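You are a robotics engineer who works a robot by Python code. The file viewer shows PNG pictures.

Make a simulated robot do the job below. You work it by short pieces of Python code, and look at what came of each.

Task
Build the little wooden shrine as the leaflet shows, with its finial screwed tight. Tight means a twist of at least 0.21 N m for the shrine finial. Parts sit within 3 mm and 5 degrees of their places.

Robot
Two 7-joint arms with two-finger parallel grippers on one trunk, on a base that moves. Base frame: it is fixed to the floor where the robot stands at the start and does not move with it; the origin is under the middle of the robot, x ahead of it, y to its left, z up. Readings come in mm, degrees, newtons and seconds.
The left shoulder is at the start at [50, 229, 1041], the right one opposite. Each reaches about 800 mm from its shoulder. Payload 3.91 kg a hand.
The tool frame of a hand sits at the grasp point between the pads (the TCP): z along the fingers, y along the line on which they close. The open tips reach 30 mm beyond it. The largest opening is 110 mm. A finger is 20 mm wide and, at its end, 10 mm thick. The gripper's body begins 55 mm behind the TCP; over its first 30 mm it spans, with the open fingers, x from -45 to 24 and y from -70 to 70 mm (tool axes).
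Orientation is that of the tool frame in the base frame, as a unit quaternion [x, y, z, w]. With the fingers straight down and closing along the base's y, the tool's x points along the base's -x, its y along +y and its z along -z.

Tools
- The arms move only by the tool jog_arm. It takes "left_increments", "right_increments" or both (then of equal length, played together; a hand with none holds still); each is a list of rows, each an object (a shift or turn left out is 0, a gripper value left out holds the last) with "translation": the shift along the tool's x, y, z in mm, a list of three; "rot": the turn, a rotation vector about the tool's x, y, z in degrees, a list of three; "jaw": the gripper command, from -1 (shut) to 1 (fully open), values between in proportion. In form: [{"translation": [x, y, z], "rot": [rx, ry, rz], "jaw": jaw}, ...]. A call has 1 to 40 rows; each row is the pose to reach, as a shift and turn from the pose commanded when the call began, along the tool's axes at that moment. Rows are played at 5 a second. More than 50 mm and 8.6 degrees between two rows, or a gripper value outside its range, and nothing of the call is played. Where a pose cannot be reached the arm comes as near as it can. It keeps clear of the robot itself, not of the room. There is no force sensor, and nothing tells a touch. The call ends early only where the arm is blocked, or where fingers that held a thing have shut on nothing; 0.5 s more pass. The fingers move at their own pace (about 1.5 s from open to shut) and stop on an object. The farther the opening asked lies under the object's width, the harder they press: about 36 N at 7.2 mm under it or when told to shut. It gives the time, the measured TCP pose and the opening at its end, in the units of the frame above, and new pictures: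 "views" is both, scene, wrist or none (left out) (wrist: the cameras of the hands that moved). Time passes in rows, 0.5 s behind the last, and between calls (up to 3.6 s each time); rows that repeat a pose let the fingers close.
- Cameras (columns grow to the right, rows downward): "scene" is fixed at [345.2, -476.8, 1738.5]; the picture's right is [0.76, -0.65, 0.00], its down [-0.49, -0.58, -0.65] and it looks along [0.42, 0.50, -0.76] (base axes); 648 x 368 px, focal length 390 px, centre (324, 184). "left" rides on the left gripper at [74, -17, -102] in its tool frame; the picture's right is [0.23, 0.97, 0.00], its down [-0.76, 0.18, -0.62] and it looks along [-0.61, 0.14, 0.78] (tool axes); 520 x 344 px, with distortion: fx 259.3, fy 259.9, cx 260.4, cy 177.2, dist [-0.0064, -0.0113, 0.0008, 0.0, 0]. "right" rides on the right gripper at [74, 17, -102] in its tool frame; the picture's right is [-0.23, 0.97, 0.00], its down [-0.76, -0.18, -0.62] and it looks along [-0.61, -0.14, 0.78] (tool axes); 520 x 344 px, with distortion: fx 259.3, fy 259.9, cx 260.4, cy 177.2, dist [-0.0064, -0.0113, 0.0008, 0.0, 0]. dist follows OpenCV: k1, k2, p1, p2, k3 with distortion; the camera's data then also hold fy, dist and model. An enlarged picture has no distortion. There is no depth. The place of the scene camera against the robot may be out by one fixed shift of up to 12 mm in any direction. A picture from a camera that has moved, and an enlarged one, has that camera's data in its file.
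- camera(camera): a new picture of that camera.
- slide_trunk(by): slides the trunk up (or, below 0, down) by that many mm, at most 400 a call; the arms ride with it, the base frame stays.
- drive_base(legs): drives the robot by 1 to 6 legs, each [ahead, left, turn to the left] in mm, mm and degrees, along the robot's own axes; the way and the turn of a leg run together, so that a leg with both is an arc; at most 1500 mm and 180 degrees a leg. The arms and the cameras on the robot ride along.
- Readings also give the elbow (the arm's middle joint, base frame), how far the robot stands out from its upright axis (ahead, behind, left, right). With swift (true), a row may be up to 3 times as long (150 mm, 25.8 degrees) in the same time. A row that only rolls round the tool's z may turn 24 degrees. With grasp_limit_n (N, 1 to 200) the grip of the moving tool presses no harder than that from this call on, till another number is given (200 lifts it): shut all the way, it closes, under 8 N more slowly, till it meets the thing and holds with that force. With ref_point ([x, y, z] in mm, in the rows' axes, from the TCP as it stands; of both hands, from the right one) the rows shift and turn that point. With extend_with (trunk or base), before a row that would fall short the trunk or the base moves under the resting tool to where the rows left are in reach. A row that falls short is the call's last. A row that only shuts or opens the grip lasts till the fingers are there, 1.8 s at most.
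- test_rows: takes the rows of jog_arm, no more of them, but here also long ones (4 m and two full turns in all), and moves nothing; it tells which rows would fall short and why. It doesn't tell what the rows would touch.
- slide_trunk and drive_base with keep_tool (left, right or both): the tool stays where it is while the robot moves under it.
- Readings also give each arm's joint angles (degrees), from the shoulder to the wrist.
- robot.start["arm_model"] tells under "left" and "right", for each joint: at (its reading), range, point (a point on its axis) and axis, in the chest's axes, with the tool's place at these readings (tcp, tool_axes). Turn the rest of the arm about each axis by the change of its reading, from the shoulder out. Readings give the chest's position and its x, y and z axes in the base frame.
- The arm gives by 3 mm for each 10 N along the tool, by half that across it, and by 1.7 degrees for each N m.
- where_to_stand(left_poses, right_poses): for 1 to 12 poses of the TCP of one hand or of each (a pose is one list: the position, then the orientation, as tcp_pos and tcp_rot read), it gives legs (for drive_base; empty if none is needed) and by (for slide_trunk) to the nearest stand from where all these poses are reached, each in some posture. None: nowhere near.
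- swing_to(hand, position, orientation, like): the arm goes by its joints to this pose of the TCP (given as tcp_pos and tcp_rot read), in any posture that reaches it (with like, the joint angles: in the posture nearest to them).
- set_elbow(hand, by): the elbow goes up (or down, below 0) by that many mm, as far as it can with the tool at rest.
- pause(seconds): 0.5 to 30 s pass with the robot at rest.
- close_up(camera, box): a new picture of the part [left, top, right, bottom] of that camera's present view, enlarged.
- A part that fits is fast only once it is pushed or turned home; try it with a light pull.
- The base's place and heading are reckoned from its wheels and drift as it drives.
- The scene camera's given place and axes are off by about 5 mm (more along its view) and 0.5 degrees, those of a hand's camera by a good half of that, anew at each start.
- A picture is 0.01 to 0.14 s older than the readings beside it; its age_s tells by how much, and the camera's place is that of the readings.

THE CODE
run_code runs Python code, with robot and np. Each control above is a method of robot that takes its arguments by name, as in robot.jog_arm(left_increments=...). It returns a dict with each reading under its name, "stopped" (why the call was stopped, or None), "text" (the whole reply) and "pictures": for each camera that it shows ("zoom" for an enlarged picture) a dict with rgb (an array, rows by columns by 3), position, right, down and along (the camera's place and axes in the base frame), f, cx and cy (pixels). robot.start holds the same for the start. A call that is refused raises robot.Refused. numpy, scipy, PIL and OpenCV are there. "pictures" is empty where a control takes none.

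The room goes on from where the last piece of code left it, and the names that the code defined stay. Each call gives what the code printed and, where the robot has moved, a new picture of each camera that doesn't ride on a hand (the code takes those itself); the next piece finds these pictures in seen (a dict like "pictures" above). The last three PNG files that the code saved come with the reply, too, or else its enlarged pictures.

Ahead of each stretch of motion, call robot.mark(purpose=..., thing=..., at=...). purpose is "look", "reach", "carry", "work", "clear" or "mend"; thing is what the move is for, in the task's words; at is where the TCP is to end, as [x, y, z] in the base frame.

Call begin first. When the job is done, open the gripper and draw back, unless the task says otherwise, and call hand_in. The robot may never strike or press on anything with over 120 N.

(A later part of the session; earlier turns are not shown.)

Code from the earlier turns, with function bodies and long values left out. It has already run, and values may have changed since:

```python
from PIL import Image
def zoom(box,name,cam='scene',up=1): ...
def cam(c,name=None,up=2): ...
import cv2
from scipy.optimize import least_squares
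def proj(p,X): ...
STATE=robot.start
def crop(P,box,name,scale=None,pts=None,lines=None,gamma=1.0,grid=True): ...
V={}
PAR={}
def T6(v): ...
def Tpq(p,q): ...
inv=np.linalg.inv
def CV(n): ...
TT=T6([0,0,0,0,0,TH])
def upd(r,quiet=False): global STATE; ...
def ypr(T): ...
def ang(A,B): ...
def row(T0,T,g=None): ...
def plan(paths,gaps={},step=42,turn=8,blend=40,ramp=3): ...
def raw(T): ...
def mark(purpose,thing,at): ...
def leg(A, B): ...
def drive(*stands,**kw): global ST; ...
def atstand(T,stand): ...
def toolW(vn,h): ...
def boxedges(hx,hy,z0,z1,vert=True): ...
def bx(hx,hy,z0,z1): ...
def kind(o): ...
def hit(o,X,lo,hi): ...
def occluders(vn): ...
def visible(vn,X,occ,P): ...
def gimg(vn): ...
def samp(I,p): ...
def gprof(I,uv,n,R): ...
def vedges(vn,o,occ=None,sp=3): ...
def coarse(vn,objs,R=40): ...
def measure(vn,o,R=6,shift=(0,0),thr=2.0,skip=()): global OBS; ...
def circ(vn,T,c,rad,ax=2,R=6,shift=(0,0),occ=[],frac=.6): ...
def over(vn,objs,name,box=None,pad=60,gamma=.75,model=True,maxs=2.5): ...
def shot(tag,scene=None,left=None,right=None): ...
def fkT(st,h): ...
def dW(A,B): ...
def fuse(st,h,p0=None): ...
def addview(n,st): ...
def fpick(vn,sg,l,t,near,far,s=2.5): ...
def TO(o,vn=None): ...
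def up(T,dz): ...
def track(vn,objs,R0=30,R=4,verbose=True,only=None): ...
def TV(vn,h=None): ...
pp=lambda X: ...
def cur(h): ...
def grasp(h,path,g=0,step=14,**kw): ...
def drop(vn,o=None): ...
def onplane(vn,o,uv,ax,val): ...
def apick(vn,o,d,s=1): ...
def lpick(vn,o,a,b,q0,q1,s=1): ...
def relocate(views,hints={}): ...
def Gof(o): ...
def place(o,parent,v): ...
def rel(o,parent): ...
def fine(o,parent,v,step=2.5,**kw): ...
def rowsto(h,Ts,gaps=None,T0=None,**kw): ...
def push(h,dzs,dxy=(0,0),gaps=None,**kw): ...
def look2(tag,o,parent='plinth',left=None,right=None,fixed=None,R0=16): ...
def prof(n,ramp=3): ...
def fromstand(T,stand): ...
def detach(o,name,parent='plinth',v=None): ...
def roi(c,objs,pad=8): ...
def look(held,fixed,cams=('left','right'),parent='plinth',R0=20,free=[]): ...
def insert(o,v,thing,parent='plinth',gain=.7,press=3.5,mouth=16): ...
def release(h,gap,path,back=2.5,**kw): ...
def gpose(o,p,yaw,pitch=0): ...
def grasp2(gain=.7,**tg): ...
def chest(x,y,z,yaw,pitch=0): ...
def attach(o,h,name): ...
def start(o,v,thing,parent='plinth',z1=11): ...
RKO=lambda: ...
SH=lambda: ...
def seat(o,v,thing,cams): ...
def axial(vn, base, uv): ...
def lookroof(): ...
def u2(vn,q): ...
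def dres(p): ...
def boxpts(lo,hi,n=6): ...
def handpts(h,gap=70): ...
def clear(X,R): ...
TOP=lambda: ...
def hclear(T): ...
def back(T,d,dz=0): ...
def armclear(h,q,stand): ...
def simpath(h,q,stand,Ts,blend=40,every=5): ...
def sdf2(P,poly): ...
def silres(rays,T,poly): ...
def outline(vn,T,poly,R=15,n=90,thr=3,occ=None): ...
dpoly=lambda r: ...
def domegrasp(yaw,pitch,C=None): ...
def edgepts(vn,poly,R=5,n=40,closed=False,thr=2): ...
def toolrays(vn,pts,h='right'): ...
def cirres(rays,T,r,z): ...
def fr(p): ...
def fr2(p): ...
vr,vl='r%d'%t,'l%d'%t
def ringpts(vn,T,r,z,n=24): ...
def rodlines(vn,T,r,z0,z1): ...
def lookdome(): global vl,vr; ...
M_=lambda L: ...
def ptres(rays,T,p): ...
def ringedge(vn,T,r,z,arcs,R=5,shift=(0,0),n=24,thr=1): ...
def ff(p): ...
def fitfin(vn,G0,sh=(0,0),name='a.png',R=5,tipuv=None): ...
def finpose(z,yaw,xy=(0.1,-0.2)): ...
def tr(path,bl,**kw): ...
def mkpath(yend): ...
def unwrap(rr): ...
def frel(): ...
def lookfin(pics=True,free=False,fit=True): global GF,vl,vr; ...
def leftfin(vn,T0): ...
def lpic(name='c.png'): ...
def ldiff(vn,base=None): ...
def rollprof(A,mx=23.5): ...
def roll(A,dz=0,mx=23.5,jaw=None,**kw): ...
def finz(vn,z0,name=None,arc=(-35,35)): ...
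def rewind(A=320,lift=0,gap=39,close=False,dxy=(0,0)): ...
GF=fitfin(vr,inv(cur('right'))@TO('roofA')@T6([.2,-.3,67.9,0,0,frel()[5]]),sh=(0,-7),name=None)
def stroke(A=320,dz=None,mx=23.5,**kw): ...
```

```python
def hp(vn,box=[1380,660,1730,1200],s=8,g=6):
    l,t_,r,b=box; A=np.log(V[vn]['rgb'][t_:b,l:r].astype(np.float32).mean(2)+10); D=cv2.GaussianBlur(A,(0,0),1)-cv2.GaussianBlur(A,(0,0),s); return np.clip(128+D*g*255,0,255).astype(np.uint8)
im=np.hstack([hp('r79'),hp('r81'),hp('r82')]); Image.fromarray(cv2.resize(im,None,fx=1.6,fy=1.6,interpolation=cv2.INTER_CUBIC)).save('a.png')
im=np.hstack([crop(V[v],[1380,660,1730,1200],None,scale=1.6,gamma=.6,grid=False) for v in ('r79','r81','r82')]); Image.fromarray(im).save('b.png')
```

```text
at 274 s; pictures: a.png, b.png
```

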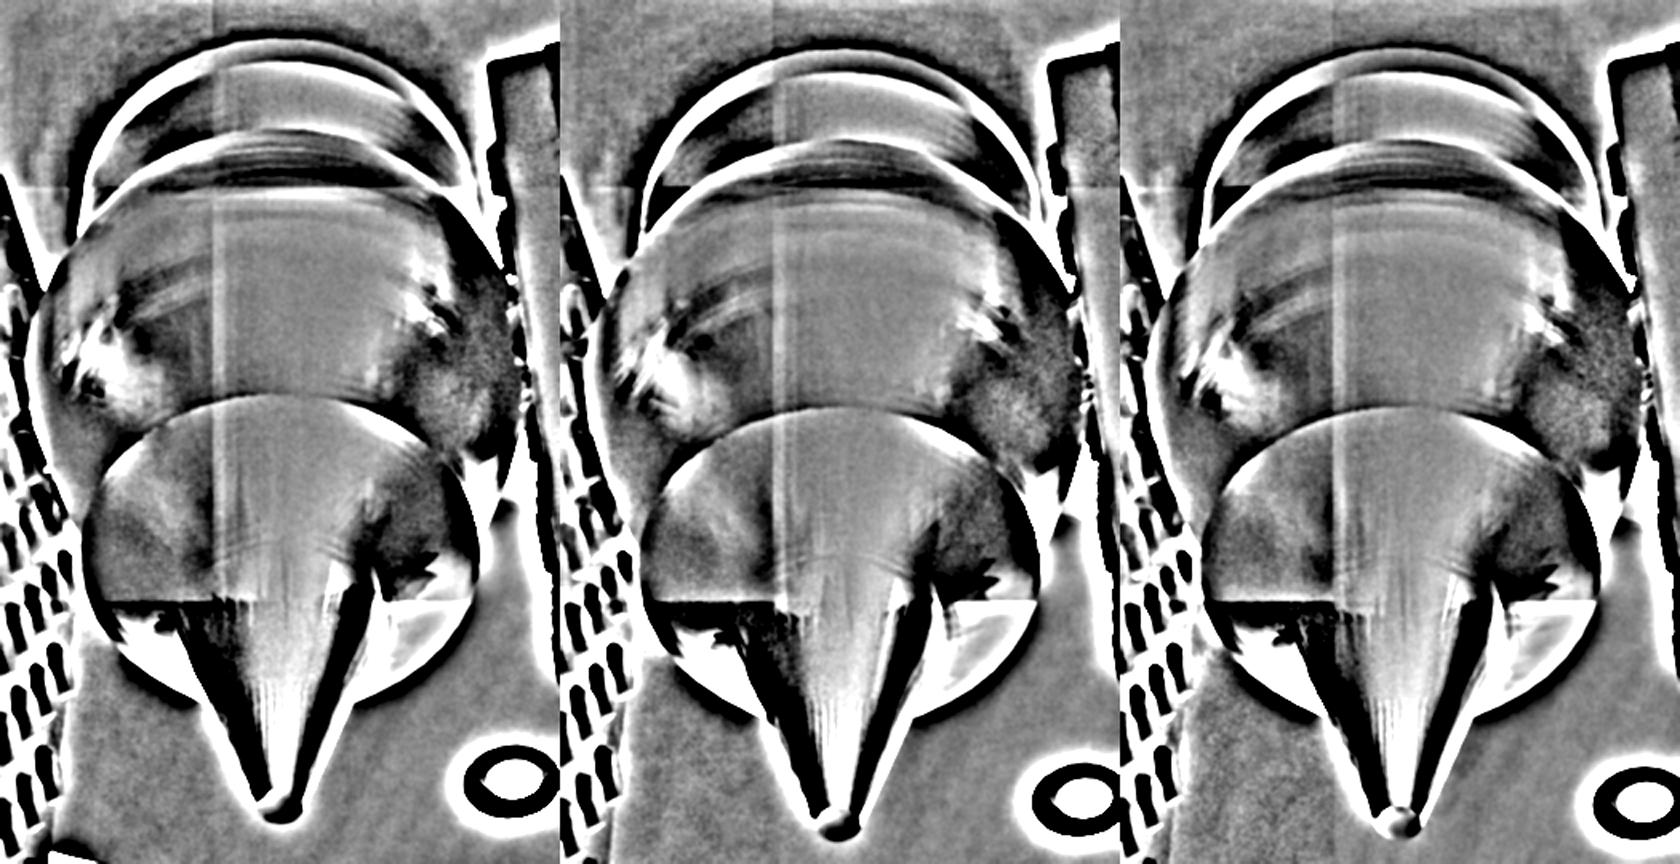

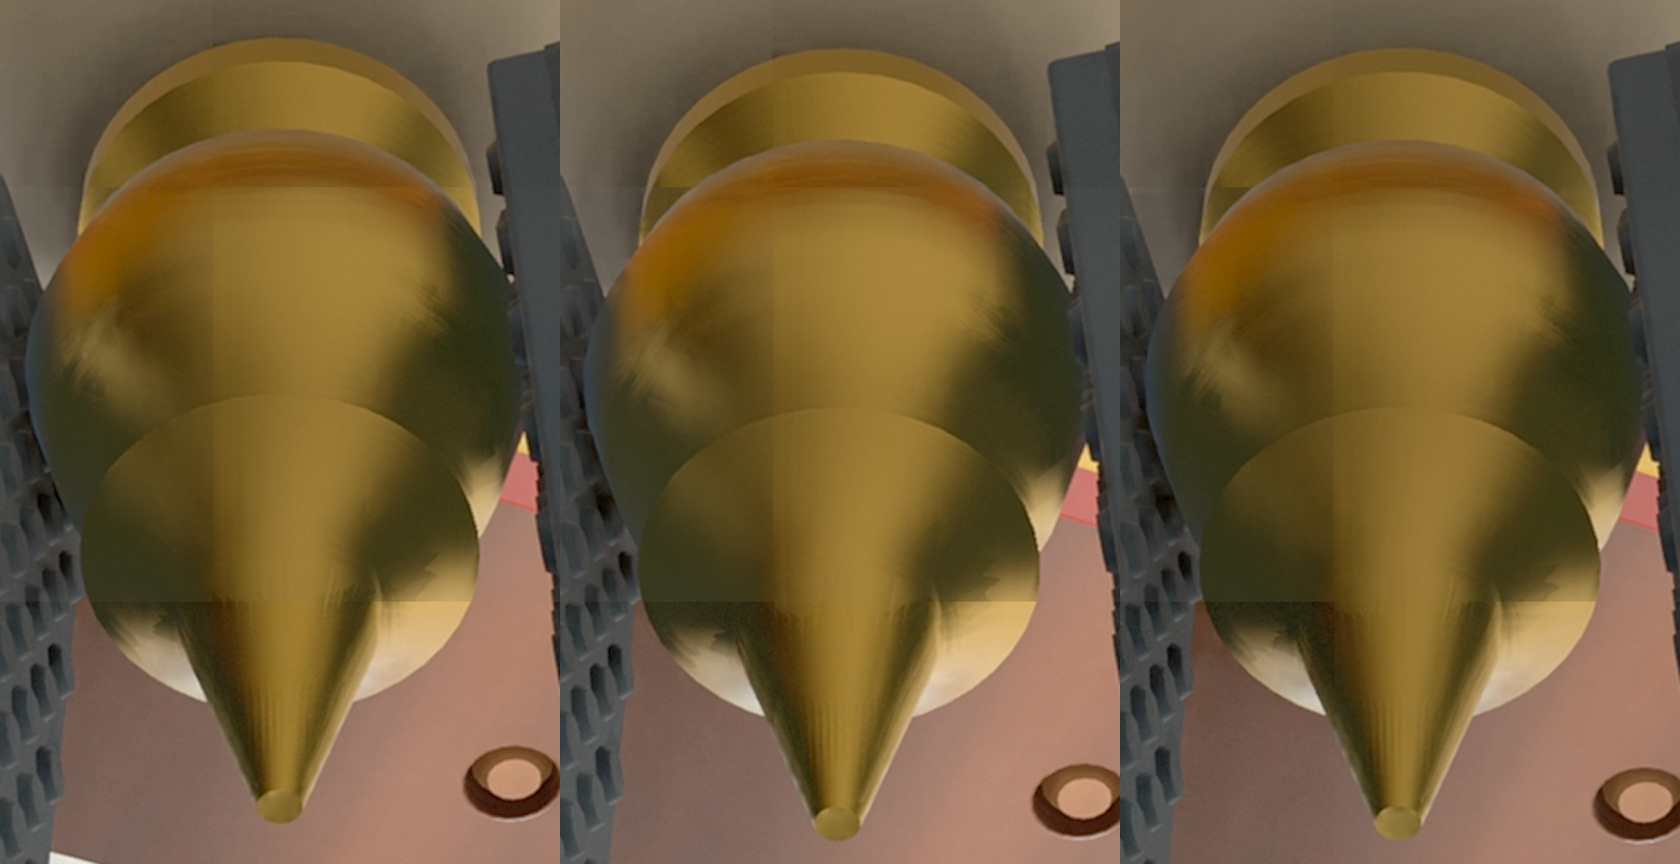

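```python
mark('work','finial',finpose(64,262))
rewind(320,lift=.2); stroke(320)
lookfin(pics=False); ldiff(vl); finz(vl,64.4,'b.png')
def yaws(vn):
    st=V[vn]['state']; Tr=Tpq(st['right_tcp_pos'],st['right_tcp_rot']); Tk=fkT(st,'right')
    print(vn,'vision',ypr(TV(vn))[0].round(2),'quat',ypr(Tr)[0].round(2),'fk',ypr(Tk)[0].round(2),'J7',st['right_joint angles'][6])
for v in ('r77','r78','r79','r80','r81','r82',vr): yaws(v)
```

```text
stopped None q [93.3, 19.2, -92.4, 91.0, 92.9, -88.9, -158.6] gap 38.9 t 278.2
stopped None q [101.1, 18.3, -102.9, 90.8, 100.8, -80.8, 160.3] gap 27.3 t 282.9
l83 mount diff [ 0.23 -0.02 -0.07 -0.09  0.04 -0.04]
r83 mount diff [-0.16  0.29 -0.16 -0.09  0.05 -0.04]
r83 shift [0. 2.] {'roofA': 5, 'tierA': 11}
l83 shift [6. 0.] {'roofA': 9, 'tierA': 11, 'crestA': 28, 'plinth': 2}
fin fit [-0.28 -0.02 -0.43 -0.02 -0.2 ] rms 0.29 [24, 24, 38, 4] base in tool [ 0.13  0.03 32.5 ] axis [-0.04 -0.22]
finial rel roof [  0.3    0.24  64.54  -0.13  -0.07 -56.2 ]
{'roofFL': (1.1, -0.6, 0.91), 'roofBL': (0.9, 0.2, 0.98), 'roofFR': (-0.9, -0.2, 0.99), 'tierFL': (0.2, 0.1, 0.99), 'tierBL': (-0.8, 0.3, 0.99), 'plinth': (0.3, 0.5, 0.98), 'leaflet': (1.1, 0.2, 1.0), 'leaf2': (1.0, 0.2, 1.0)}
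l83 [ 0.04 64.39] [64.38 64.38 64.43]
r77 vision -97.84 quat -85.54 fk -85.5 J7 -156.8
r78 vision 172.34 quat -175.41 fk -175.41 J7 -67.0
r79 vision -55.78 quat -43.54 fk -43.56 J7 160.3
r80 vision -95.71 quat -83.43 fk -83.42 J7 -158.7
r81 vision -55.94 quat -43.69 fk -43.68 J7 160.2
r82 vision -56.01 quat -43.9 fk -43.77 J7 160.5
r83 vision -55.9 quat -43.79 fk -43.72 J7 160.3
at 283 s; pictures: scene, b.png
```

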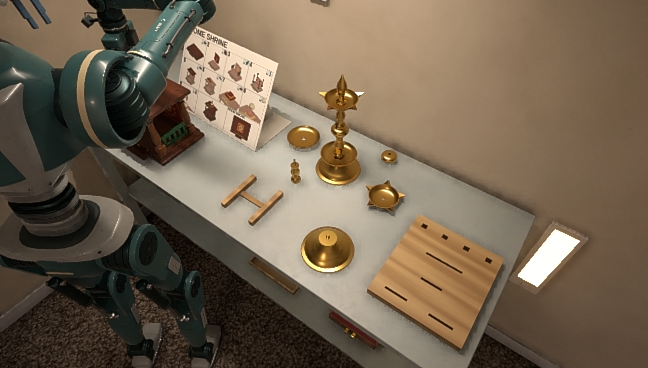

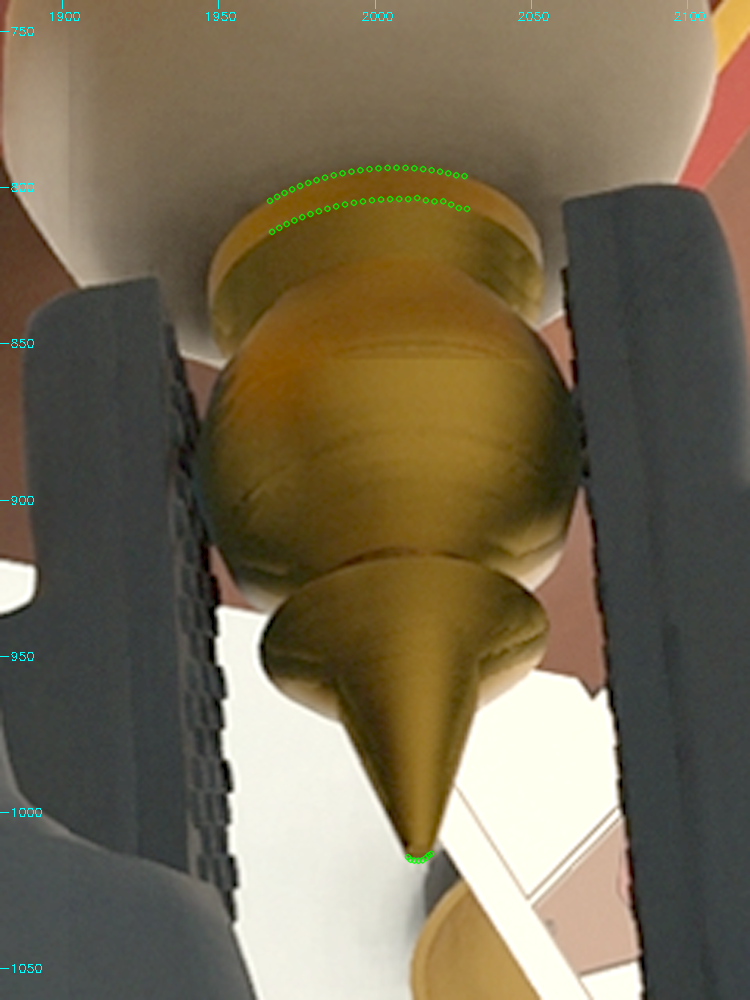

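```python
mark('work','finial',finpose(64,262))
rewind(320,lift=0); stroke(140,dz=1.0); AC=140
def report(pic=True):
    lookfin(pics=False); ldiff(vl); st=STATE; y=(ypr(Tpq(st['right_tcp_pos'],st['right_tcp_rot']))[0]+ypr(fkT(st,'right'))[0])/2
    w=lambda a:(a+180)%360-180
    print('AC',AC,'lag',round(w(y-(-43.72+320-AC)),2),'roof turn',round(w(y-12.23-ypr(TV(vr))[0]),2))
    if pic: crop(V[vl],[1500,0,2820,1200],'c.png',gamma=.7)
report()
```

```text
stopped None q [93.3, 19.2, -92.8, 91.0, 92.9, -88.5, -158.7] gap 39.1 t 287.0
stopped None q [96.0, 19.0, -96.2, 90.9, 95.6, -86.0, -18.9] gap 26.9 t 290.2
l84 mount diff [ 0.08 -0.07 -0.06 -0.07  0.04 -0.02]
r84 mount diff [ 0.03  0.29 -0.08 -0.04  0.02 -0.09]
r84 shift [-16.   4.] {'roofA': 5, 'tierA': 11}
l84 shift [4. 0.] {'roofA': 9, 'tierA': 11, 'crestA': 27, 'plinth': 2}
fin fit [ 0.16 -0.14  0.22 -0.41 -0.39] rms 0.24 [24, 24, 44, 12] base in tool [-0.03 -0.11 32.28] axis [0.34 0.19]
finial rel roof [  0.07  -0.26  64.06  -0.08  -0.12 123.91]
{'roofFL': (0.1, -1.3, 0.96), 'roofBL': (-0.4, -0.3, 0.97), 'roofFR': (-1.4, -0.8, 0.98), 'tierFL': (-0.7, -0.9, 1.0), 'tierBL': (-1.3, 0.0, 0.99), 'plinth': (-0.2, -1.3, 0.98), 'leaflet': (0.3, -0.2, 1.0), 'leaf2': (0.2, -0.1, 0.99)}
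AC 140 lag 0.1 roof turn -0.05
at 290 s; pictures: scene, c.png
```

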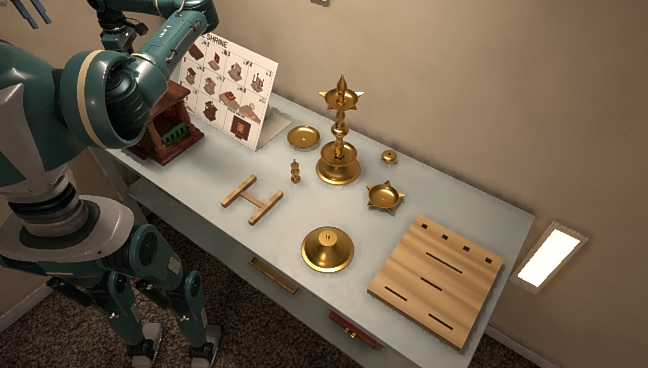

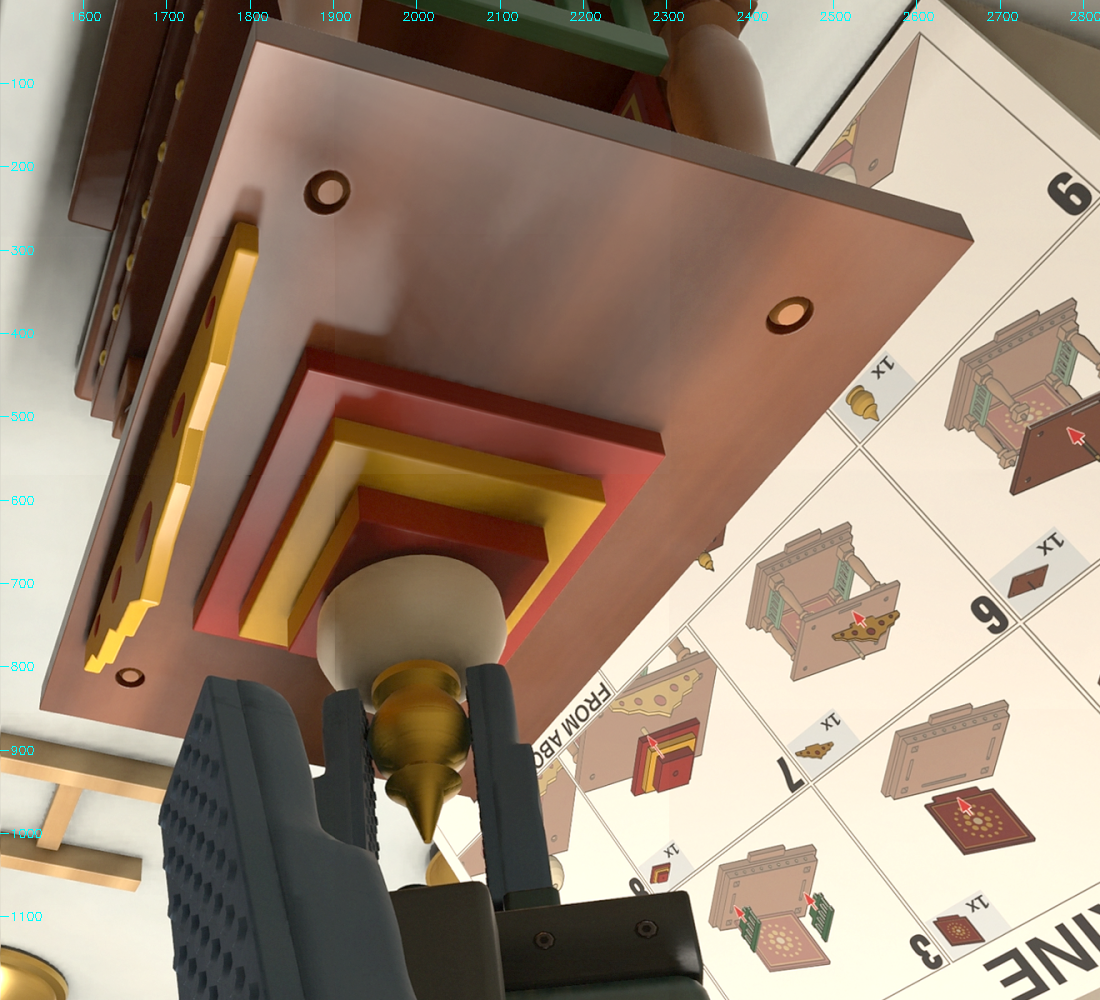

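```python
finz(vl,63.9)
mark('work','finial',finpose(64,262))
roll(36,dz=.6,mx=9); AC+=36
report(); finz(vl,63.8,arc=(-20,30))
```

```text
l84 [-0.02 63.87] [63.84 63.88 63.98]
stopped None q [96.5, 18.9, -97.1, 90.8, 96.3, -85.3, 16.7] gap 26.9 t 291.7
l85 mount diff [ 0.09 -0.05 -0.09 -0.07  0.04 -0.02]
r85 mount diff [ 0.3  -0.01 -0.02 -0.03  0.02 -0.01]
r85 shift [-4. 12.] {'roofA': 4, 'tierA': 10}
l85 shift [4. 0.] {'roofA': 9, 'tierA': 11, 'crestA': 28, 'plinth': 2}
fin fit [ 0.07  0.03  0.51  0.08 -0.04] rms 0.28 [24, 24, 46, 12] base in tool [-0.09 -0.08 31.77] axis [0.38 0.11]
finial rel roof [ 0.1  -0.28 64.09  0.02 -0.08 88.43]
{'roofFL': (-0.4, -1.8, 0.98), 'roofBL': (-0.8, -0.6, 0.97), 'roofFR': (-2.0, -1.1, 0.98), 'tierFL': (-1.1, -1.5, 1.0), 'tierBL': (-2.0, -0.2, 1.0), 'plinth': (-0.3, -2.3, 0.97), 'leaflet': (0.0, -0.8, 1.0), 'leaf2': (0.1, -0.7, 0.99)}
AC 176 lag 0.43 roof turn -0.24
l85 [-0.   63.83] [63.83 63.83 63.86]
at 292 s; pictures: scene, c.png
```

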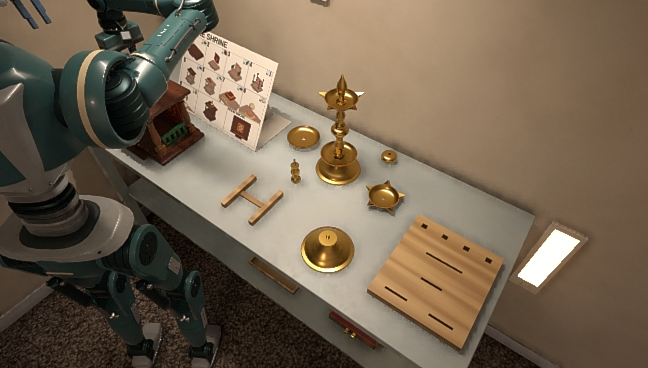

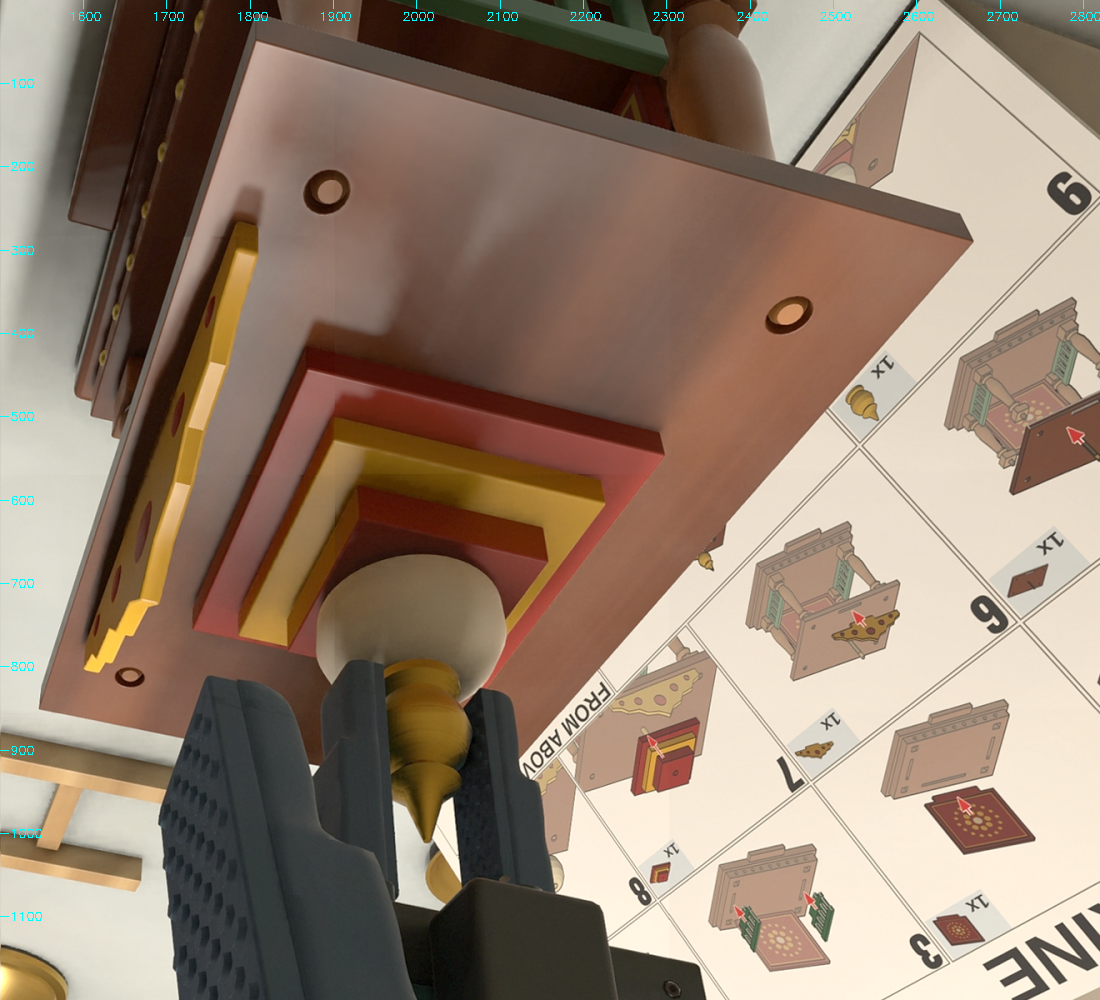

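```python
mark('work','finial',finpose(64,262))
stroke(16,dz=.1,mx=3.5,grasp_limit_n=19); AC+=16
report(); finz(vl,63.8,arc=(-10,30))
```

```text
stopped None q [96.4, 19.0, -97.0, 90.9, 96.1, -85.2, 32.6] gap 26.8 t 293.5
l86 mount diff [ 0.18 -0.1  -0.15 -0.09  0.04 -0.05]
r86 mount diff [ 0.25 -0.15 -0.09  0.1   0.05  0.06]
r86 shift [ 0. 12.] {'roofA': 6, 'tierA': 11}
l86 shift [4. 0.] {'roofA': 9, 'tierA': 11, 'crestA': 29, 'plinth': 2}
fin fit [-0.17  0.    0.23  0.06  0.1 ] rms 0.31 [24, 24, 47, 11] base in tool [ 0.08 -0.08 31.54] axis [0.29 0.05]
finial rel roof [ 0.2  -0.14 63.85  0.02 -0.09 72.61]
{'roofFL': (1.3, -2.2, 0.92), 'roofBL': (-0.4, 1.1, 0.97), 'roofFR': (-3.3, -1.6, 0.97), 'tierFL': (-0.6, -1.5, 1.0), 'tierBL': (-2.0, 0.9, 1.0), 'plinth': (-0.0, -1.6, 0.96), 'leaflet': (0.5, -0.3, 1.0), 'leaf2': (0.4, -0.1, 0.98)}
AC 192 lag 0.62 roof turn -0.23
l86 [-0.22 63.87] [63.83 63.99 63.91]
at 293 s; pictures: scene, c.png
```

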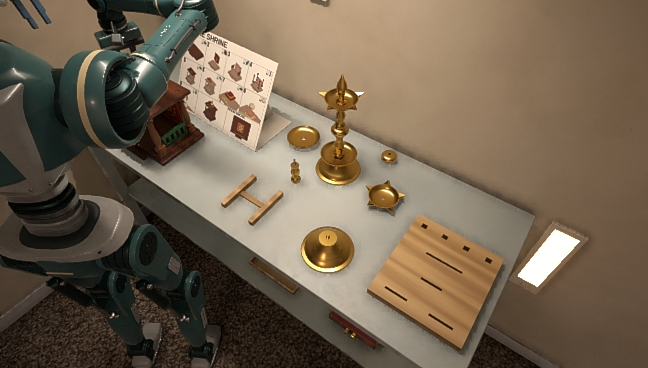

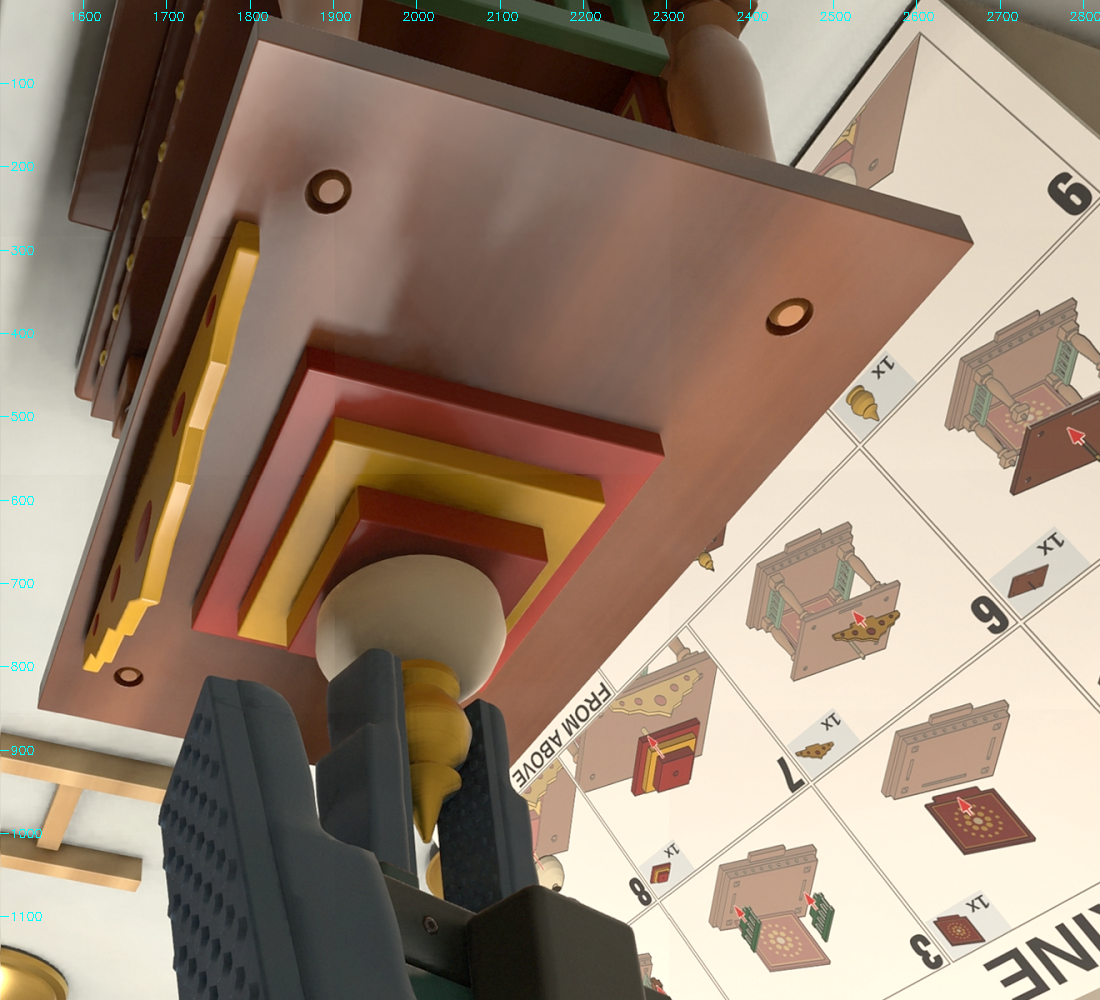

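```python
mark('work','finial',finpose(64,262))
stroke(13,dz=.05,mx=3,grasp_limit_n=29); AC+=13
report()
for v in ('r84','r85','r86',vr): yaws(v)
```

```text
stopped None q [97.1, 18.9, -98.1, 90.9, 96.8, -84.3, 45.7] gap 26.7 t 295.2
l87 mount diff [ 0.12  0.06 -0.13 -0.1   0.05 -0.04]
r87 mount diff [ 0.16 -0.37 -0.12  0.05 -0.05  0.02]
r87 shift [ 8. 16.] {'roofA': 4, 'tierA': 10}
l87 shift [ 6. -2.] {'roofA': 8, 'tierA': 11, 'crestA': 23, 'plinth': 2}
fin fit [0.09 0.01 0.26 0.05 0.09] rms 0.2 [24, 24, 48, 12] base in tool [-0.01 -0.07 31.28] axis [ 0.19 -0.  ]
finial rel roof [ 0.44 -0.61 64.05 -0.01  0.05 59.18]
{'roofFL': (8.5, -7.1, 0.99), 'roofBL': (2.8, 1.8, 0.89), 'roofFR': (-6.6, -5.0, 0.96), 'tierFL': (3.2, -5.5, 1.0), 'tierBL': (-1.2, 1.4, 0.99), 'plinth': (-0.1, -2.6, 0.98), 'leaflet': (0.0, -1.8, 1.0), 'leaf2': (0.2, -1.5, 0.98)}
AC 205 lag 0.43 roof turn -0.0
r84 vision 124.21 quat 136.31 fk 136.46 J7 -18.9
r85 vision 88.72 quat 100.71 fk 100.71 J7 16.7
r86 vision 72.91 quat 84.97 fk 84.83 J7 32.6
r87 vision 59.48 quat 71.77 fk 71.64 J7 45.7
at 295 s; pictures: scene, c.png
```

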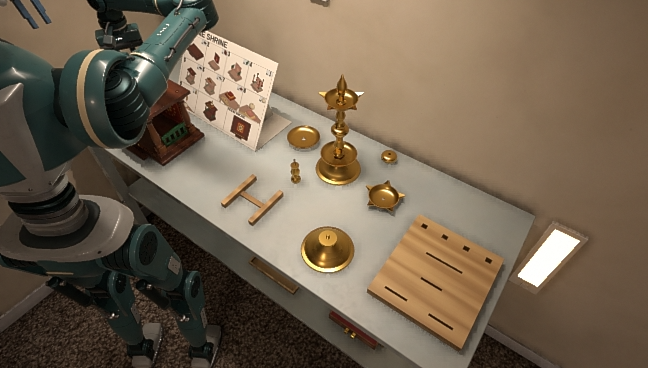

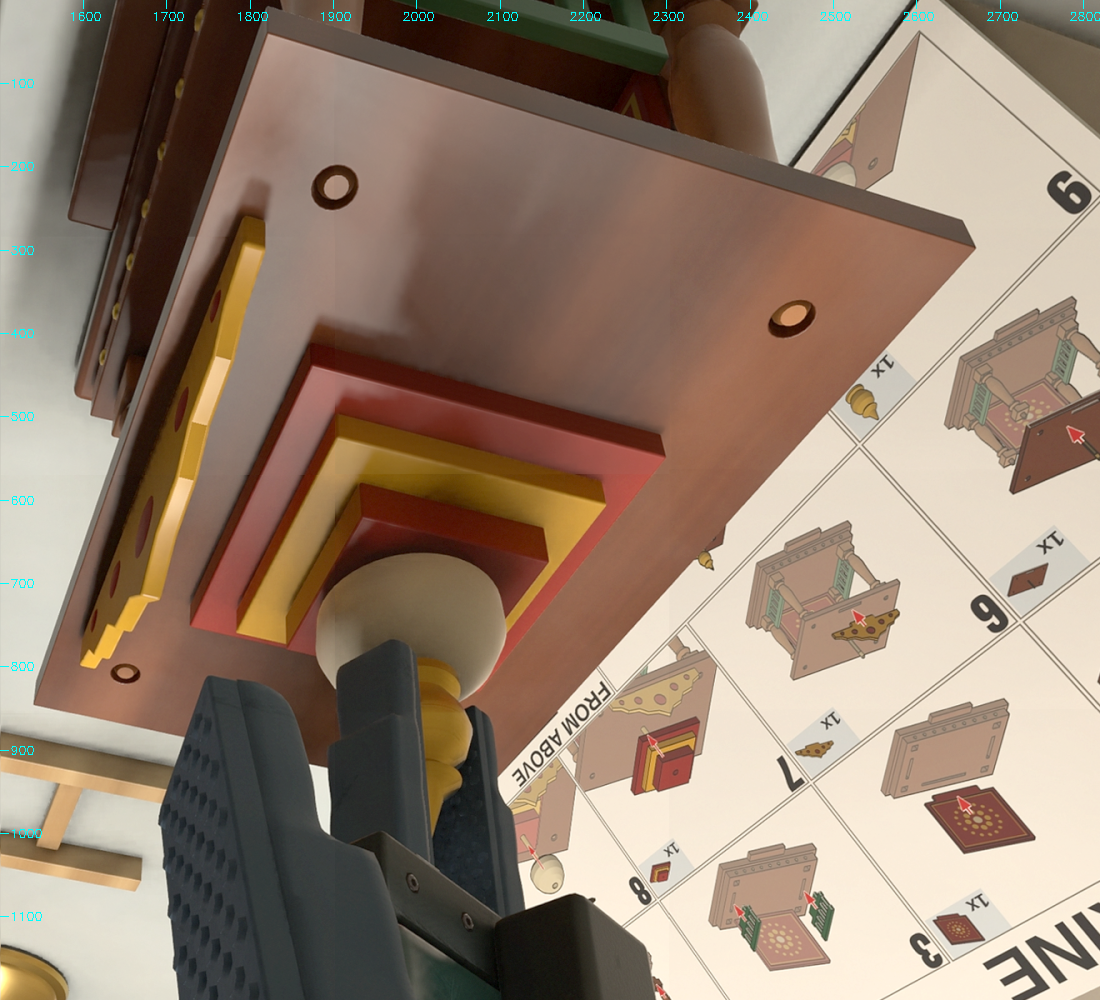

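```python
from scipy.ndimage import map_coordinates, gaussian_filter
def ringrad(vn,T,r,z,angs,w=.45):
    W=TT@T; I=V[vn]['rgb'][600:1250,1350:1780].astype(np.float32); I=np.stack([gaussian_filter(I[...,k],.8) for k in range(3)],-1); rs=np.linspace(r-w,r+w,37); out=[]
    for a in np.radians(angs):
        P=proj(CV(vn),np.c_[rs*np.cos(a),rs*np.sin(a),np.full(len(rs),z)]@W[:3,:3].T+W[:3,3])-.5
        S=np.stack([map_coordinates(I[...,k],[P[:,1]-600,P[:,0]-1350],order=3,prefilter=False) for k in range(3)],-1); g=np.linalg.norm(np.gradient(S,axis=0),axis=1); g=np.maximum(g-.4*g.max(),0)**2
        out.append((g@rs)/g.sum()-r)
    return np.array(out)
import io,contextlib
PH={}
for v in ('r73','r77','r78','r79','r81','r82','r83','r84','r85','r86','r87'):
    G0=np.diag([-1.,1,-1,1]); G0[2,3]=33.4 if v in('r73','r77','r78','r79') else 31.9
    with contextlib.redirect_stdout(io.StringIO()):
        G=fitfin(v,G0,name=None,R=7); G=fitfin(v,G,name=None)
    a0=np.arange(110,226,.5); a1=np.arange(40,300,.5)
    PH[v]=[(a0,ringrad(v,TV(v)@G,12,0,a0)),(a0,ringrad(v,TV(v)@G,12,3,a0,.3)),(a1,ringrad(v,TV(v)@G,10,34,a1))]; print(v,G[:3,3].round(2))
im=np.full((1100,1500,3),255,np.uint8)
for i,(v,L) in enumerate(PH.items()):
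    x0=0
    for a,d in L:
        d=d-gaussian_filter(d,20); P=np.c_[x0+(a-a[0])*3,50+i*100-np.clip(d,-.06,.06)*800].astype(np.int32); cv2.polylines(im,[P],False,(0,0,0),1,cv2.LINE_AA); x0+=int((a[-1]-a[0])*3)+10
    cv2.putText(im,v,(0,15+i*100),0,.5,(255,0,0))
Image.fromarray(im).save('a.png')
```

```text
r73 [-0.08 -0.06 33.38]
r77 [-0.05 -0.05 33.42]
r78 [-0.15 -0.15 33.38]
r79 [ 0.06 -0.02 33.04]
r81 [-0.11  0.03 31.93]
r82 [-0.17  0.04 32.13]
r83 [ 0.1   0.02 32.57]
r84 [-0.  -0.1 32.2]
r85 [-0.08 -0.08 31.74]
r86 [ 0.09 -0.07 31.5 ]
r87 [-0.   -0.06 31.24]
at 295 s; pictures: a.png
```

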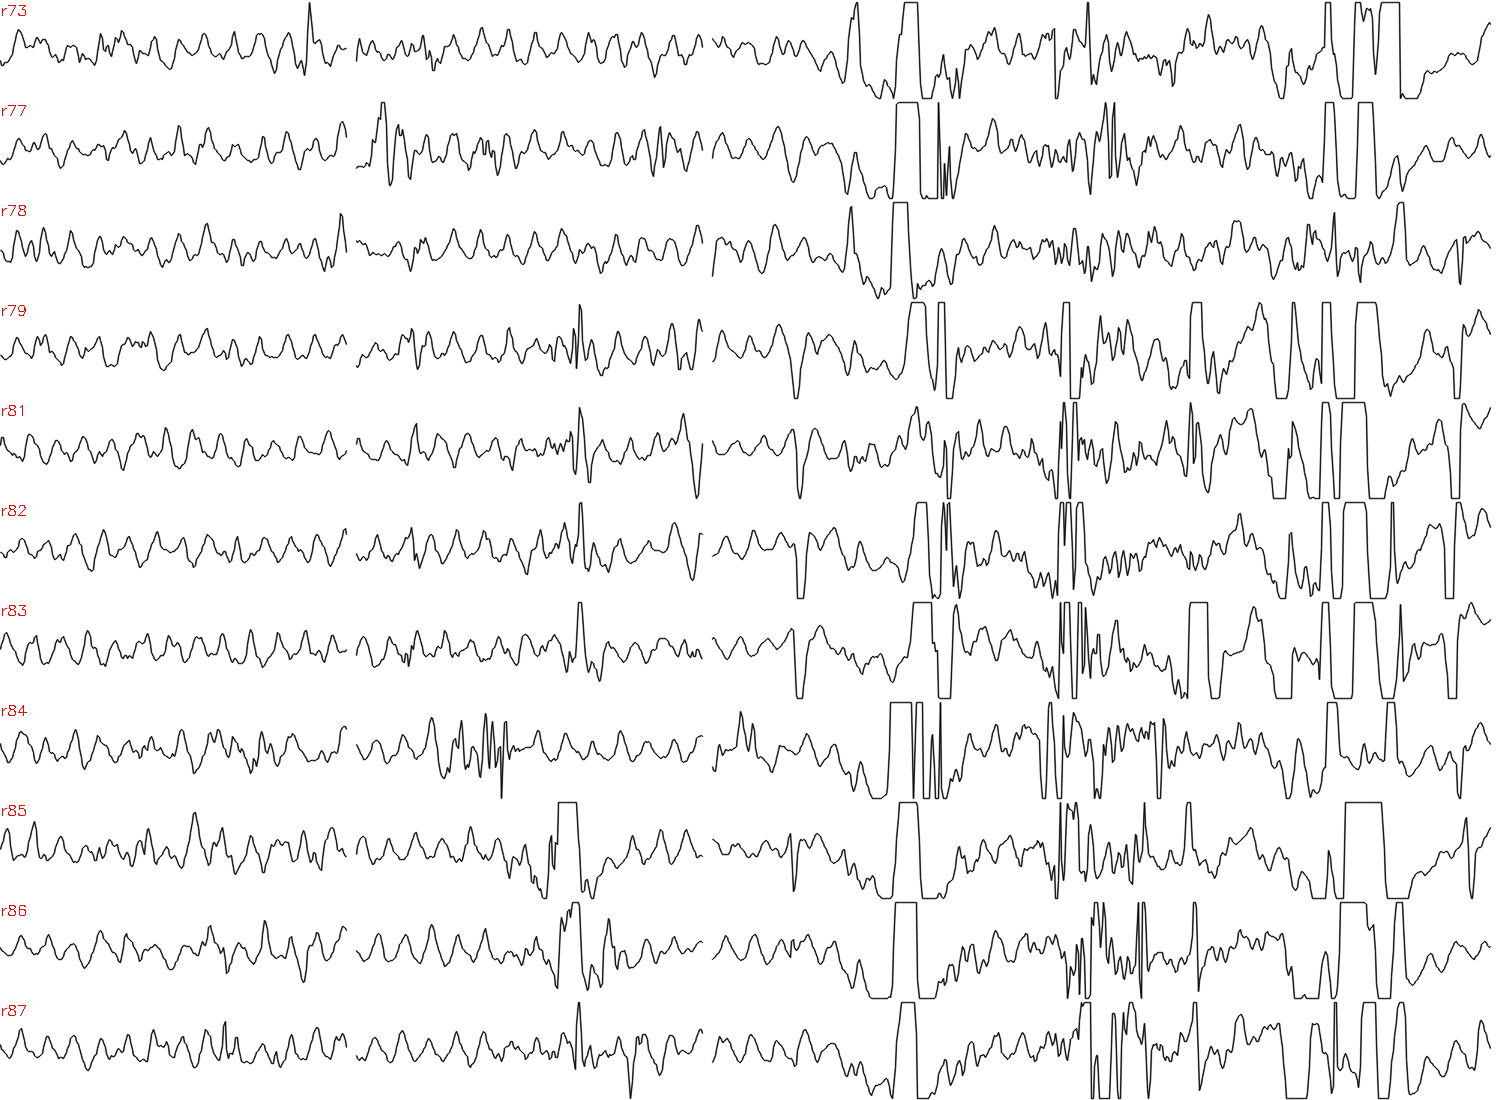

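```python
from scipy.ndimage import median_filter
def phase(L):
    z=0
    for a,d in L[:2]:
        d=d-median_filter(d,37); d=np.where(np.abs(d)>.04,0,d); z+=(d*np.exp(2j*np.pi*a/9)).sum()
    return (np.angle(z)/2/np.pi*9)%9,abs(z)
for v,L in PH.items():
    p,m_=phase(L); y=ypr(TV(v))[0]; print(v,'in hand',round(p,2),'world',round((p+y)%9,2),'mag',round(m_,1),'gap',V[v]['state']['right_finger_gap'])
```

```text
r73 in hand 7.63 world 8.81 mag 2.8 gap 26.3
r77 in hand 7.78 world 8.94 mag 3.1 gap 26.3
r78 in hand 7.68 world 0.02 mag 2.8 gap 26.7
r79 in hand 7.87 world 6.09 mag 2.8 gap 26.7
r81 in hand 3.29 world 1.35 mag 3.0 gap 27.2
r82 in hand 8.95 world 6.94 mag 3.1 gap 26.9
r83 in hand 4.64 world 2.74 mag 2.9 gap 27.3
r84 in hand 8.88 world 7.09 mag 2.8 gap 26.9
r85 in hand 4.06 world 2.79 mag 3.2 gap 26.9
r86 in hand 8.81 world 0.72 mag 2.8 gap 26.8
r87 in hand 8.42 world 4.9 mag 2.9 gap 26.7
at 295 s; pictures: none, as the robot has not moved
```

```python
mark('work','finial',finpose(64,262))
stroke(16,dz=.3,mx=3,grasp_limit_n=200); AC+=16
report()
def addphase(v):
    G0=np.diag([-1.,1,-1,1]); G0[2,3]=GF[2,3]
    with contextlib.redirect_stdout(io.StringIO()):
        G=fitfin(v,G0,name=None,R=7); G=fitfin(v,G,name=None)
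    a0=np.arange(110,226,.5); PH[v]=[(a0,ringrad(v,TV(v)@G,12,0,a0)),(a0,ringrad(v,TV(v)@G,12,3,a0,.3))]
    p,m_=phase(PH[v]); print(v,'in hand',round(p,2),'mag',round(m_,1),'gap',V[v]['state']['right_finger_gap'],G[:3,3].round(2))
addphase(vr); yaws(vr)
print({k:round(PAR[k],1) for k in PAR if not k.startswith(('v_','o_','s_')) and '.' not in k})
```

```text
stopped None q [97.3, 18.8, -98.0, 91.1, 96.7, -84.3, 61.3] gap 26.5 t 297.1
l88 mount diff [ 0.14  0.08 -0.08 -0.07  0.06 -0.05]
r88 mount diff [-0.1   0.04 -0.13  0.13  0.02 -0.01]
r88 shift [-14.  -8.] {'roofA': 3, 'tierA': 2}
l88 shift [16.  0.] {'roofA': 2, 'tierA': 2, 'crestA': 12, 'plinth': 1}
fin fit [ 0.04 -0.51 -0.07 -0.59  0.62] rms 1.04 [12, 11, 13, 5] base in tool [-0.05 -0.57 31.35] axis [-0.43  0.59]
finial rel roof [ 0.64  1.88 67.85 -0.47  0.09 43.83]
{'roofFL': (-18.3, 15.8, 0.28), 'roofBL': (18.8, 29.8, 0.76), 'roofFR': (-24.9, -18.7, 0.71), 'tierFL': (27.4, -13.9, 0.96), 'tierBL': (6.4, 18.7, 0.95), 'plinth': (0.1, 0.9, 0.88), 'leaflet': (0.8, -0.4, 1.0), 'leaf2': (0.7, -0.3, 0.98)}
AC 221 lag 1.05 roof turn -0.02
r88 in hand 7.64 mag 3.3 gap 26.5 [-0.63 -0.01 31.2 ]
r88 vision 44.13 quat 56.31 fk 56.36 J7 61.3
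{'px': np.float64(83.8), 'py': np.float64(113.7), 'hx': np.float64(62.0), 'hy': np.float64(92.0), 'hs': np.float64(7.7), 'sy': np.float64(92.2), 'sl': np.float64(30.6), 'sw': np.float64(3.5), 'bx': np.float64(62.2), 'bl': np.float64(50.6), 'bw': np.float64(3.3), 'rx': np.float64(89.9), 'ry': np.float64(119.9), 'rt': np.float64(11.9), 'cx': np.float64(78.1), 'cl': np.float64(28.6), 'cw': np.float64(3.4), 'rh': np.float64(74.0), 't1x': np.float64(51.8), 't1y': np.float64(51.9), 't2x': np.float64(40.0), 't2y': np.float64(40.0), 't3x': np.float64(27.8), 't3y': np.float64(27.7), 't1h': np.float64(8.2), 't2h': np.float64(18.1), 't3h': np.float64(32.4), 'kx': np.float64(142.5), 'ky': np.float64(124.9), 'kt': np.float64(20.0), 'nt': np.float64(2.8), 'nw': np.float64(77.0), 'nh': np.float64(140.2), 'at': np.float64(2.8), 'aw': np.float64(46.8), 'ah': np.float64(47.9), 'et': np.float64(2.7), 'ew': np.float64(79.7), 'eh': np.float64(53.7), 'qs': np.float64(12.7), 'qh': np.float64(150.0), 'qc': np.float64(15.3), 'qb': np.float64(22.2), 'qp': np.float64(11.4), 'ab': np.float64(11.3), 'fx': np.float64(9.8), 'fz': np.float64(28.4), 'fo': np.float64(0.9), 'gw': np.float64(67.4), 'gz0': np.float64(9.7), 'gz1': np.float64(130.9), 'gx': np.float64(3.2), 'tw': np.float64(50.0), 'tl': np.float64(13.1), 'tt': np.float64(2.9), 'gd': np.float64(2.5), 'uw': np.float64(30.0), 'ey0': np.float64(79.4), 'ez0': np.float64(12.1), 'ey1': np.float64(66.0), 'ez1': np.float64(16.6), 'ey2': np.float64(58.1), 'ez2': np.float64(26.0), 'ey3': np.float64(40.0), 'ez3': np.float64(29.1), 'ey4': np.float64(30.0), 'ez4': np.float64(39.2), 'ey5': np.float64(12.8), 'ez5': np.float64(43.0), 'dy0': np.float64(60.1), 'dz0': np.float64(9.4), 'dy1': np.float64(33.0), 'dz1': np.float64(16.4), 'dy2': 0.0, 'dz2': np.float64(27.3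), 'vw': np.float64(28.0), 'vl': np.float64(8.3), 'dh': 30.0}
at 297 s; pictures: scene, c.png
```

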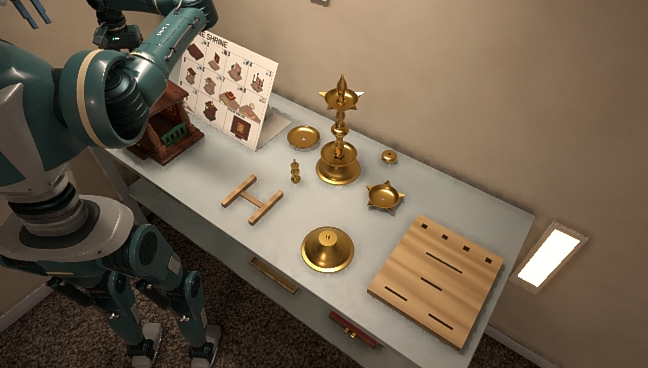

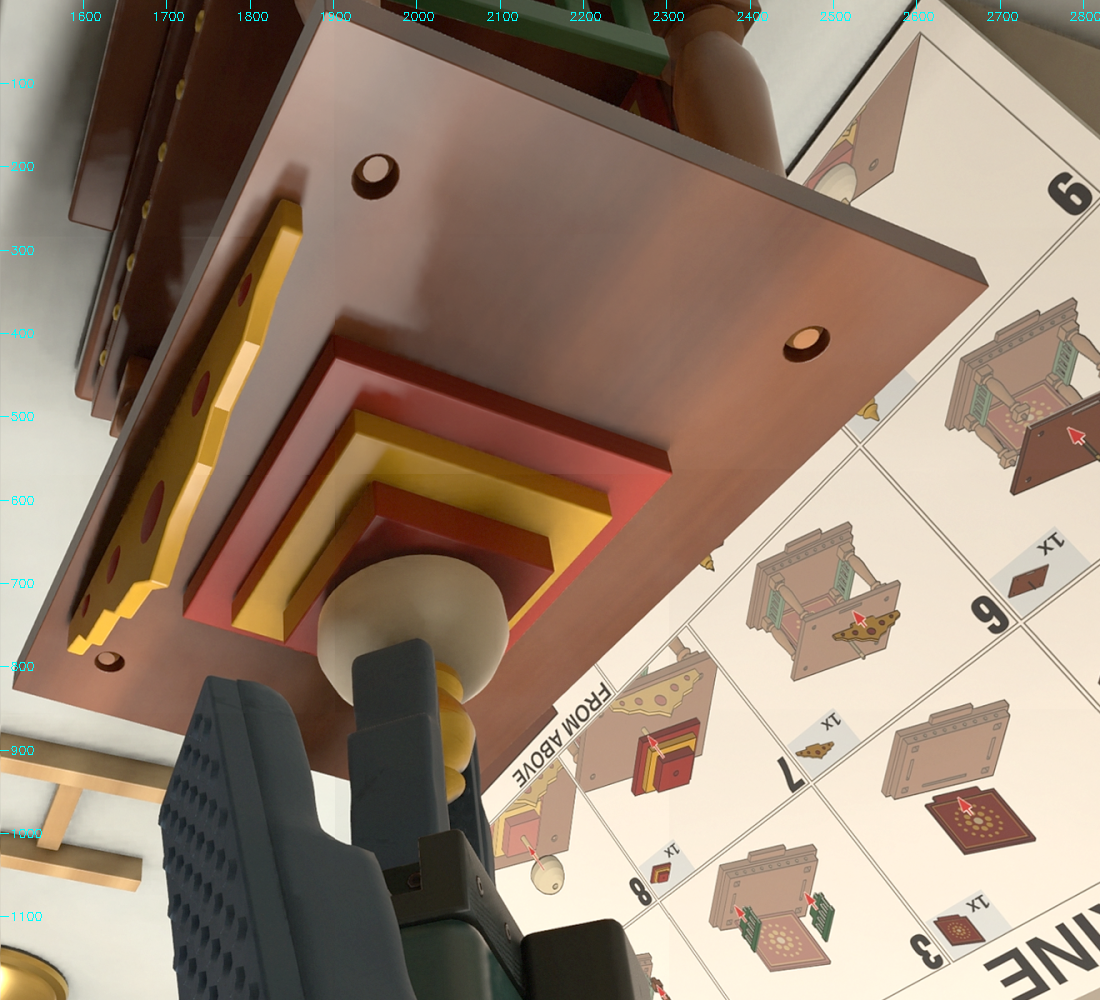

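```python
P0=CV('l83'); TR0=TO('roofA').copy()
fe=[((-62,92,0),(1500+376*1.2,176*1.2)),((62,92,0),(1500+806.5*1.2,343.5*1.2)),((-62,-92,0),(1500+110*1.2,662*1.2)),((89.9,119.9,0),(1500+988*1.2,285*1.2)),((-89.9,-119.9,0),(1500+13*1.2,688*1.2))]
def fz(p):
    W=TT@TR0@T6(p); return np.r_[(proj(P0,np.array([(W@[*a,1])[:3] for a,b in fe]))-np.array([b for a,b in fe])).ravel(),p[:3]/3,p[3:5]/1]
s=least_squares(fz,np.zeros(6)); print(s.x.round(2),s.fun.round(1))
print(V['l88']['state']['right_tcp_pos'],V['l87']['state']['right_tcp_pos'],V['l86']['state']['right_tcp_pos'],V['l85']['state']['right_tcp_pos'])
zoom([110,60,230,180],'a.png',up=1); cam('right','b.png')
```

```text
[-0.65  1.62  1.19 -0.27  0.19 -5.84] [ 0.1 -0.  -0.8 -0.4  0.4 -0.8  0.5  0.5 -0.2  0.8 -0.2  0.5  0.4 -0.3  0.2]
[610.5, 656.4, 1096.4] [610.4, 657.5, 1094.7] [610.5, 657.2, 1094.8] [610.7, 657.2, 1095.0]
at 297 s; pictures: a.png, b.png
```

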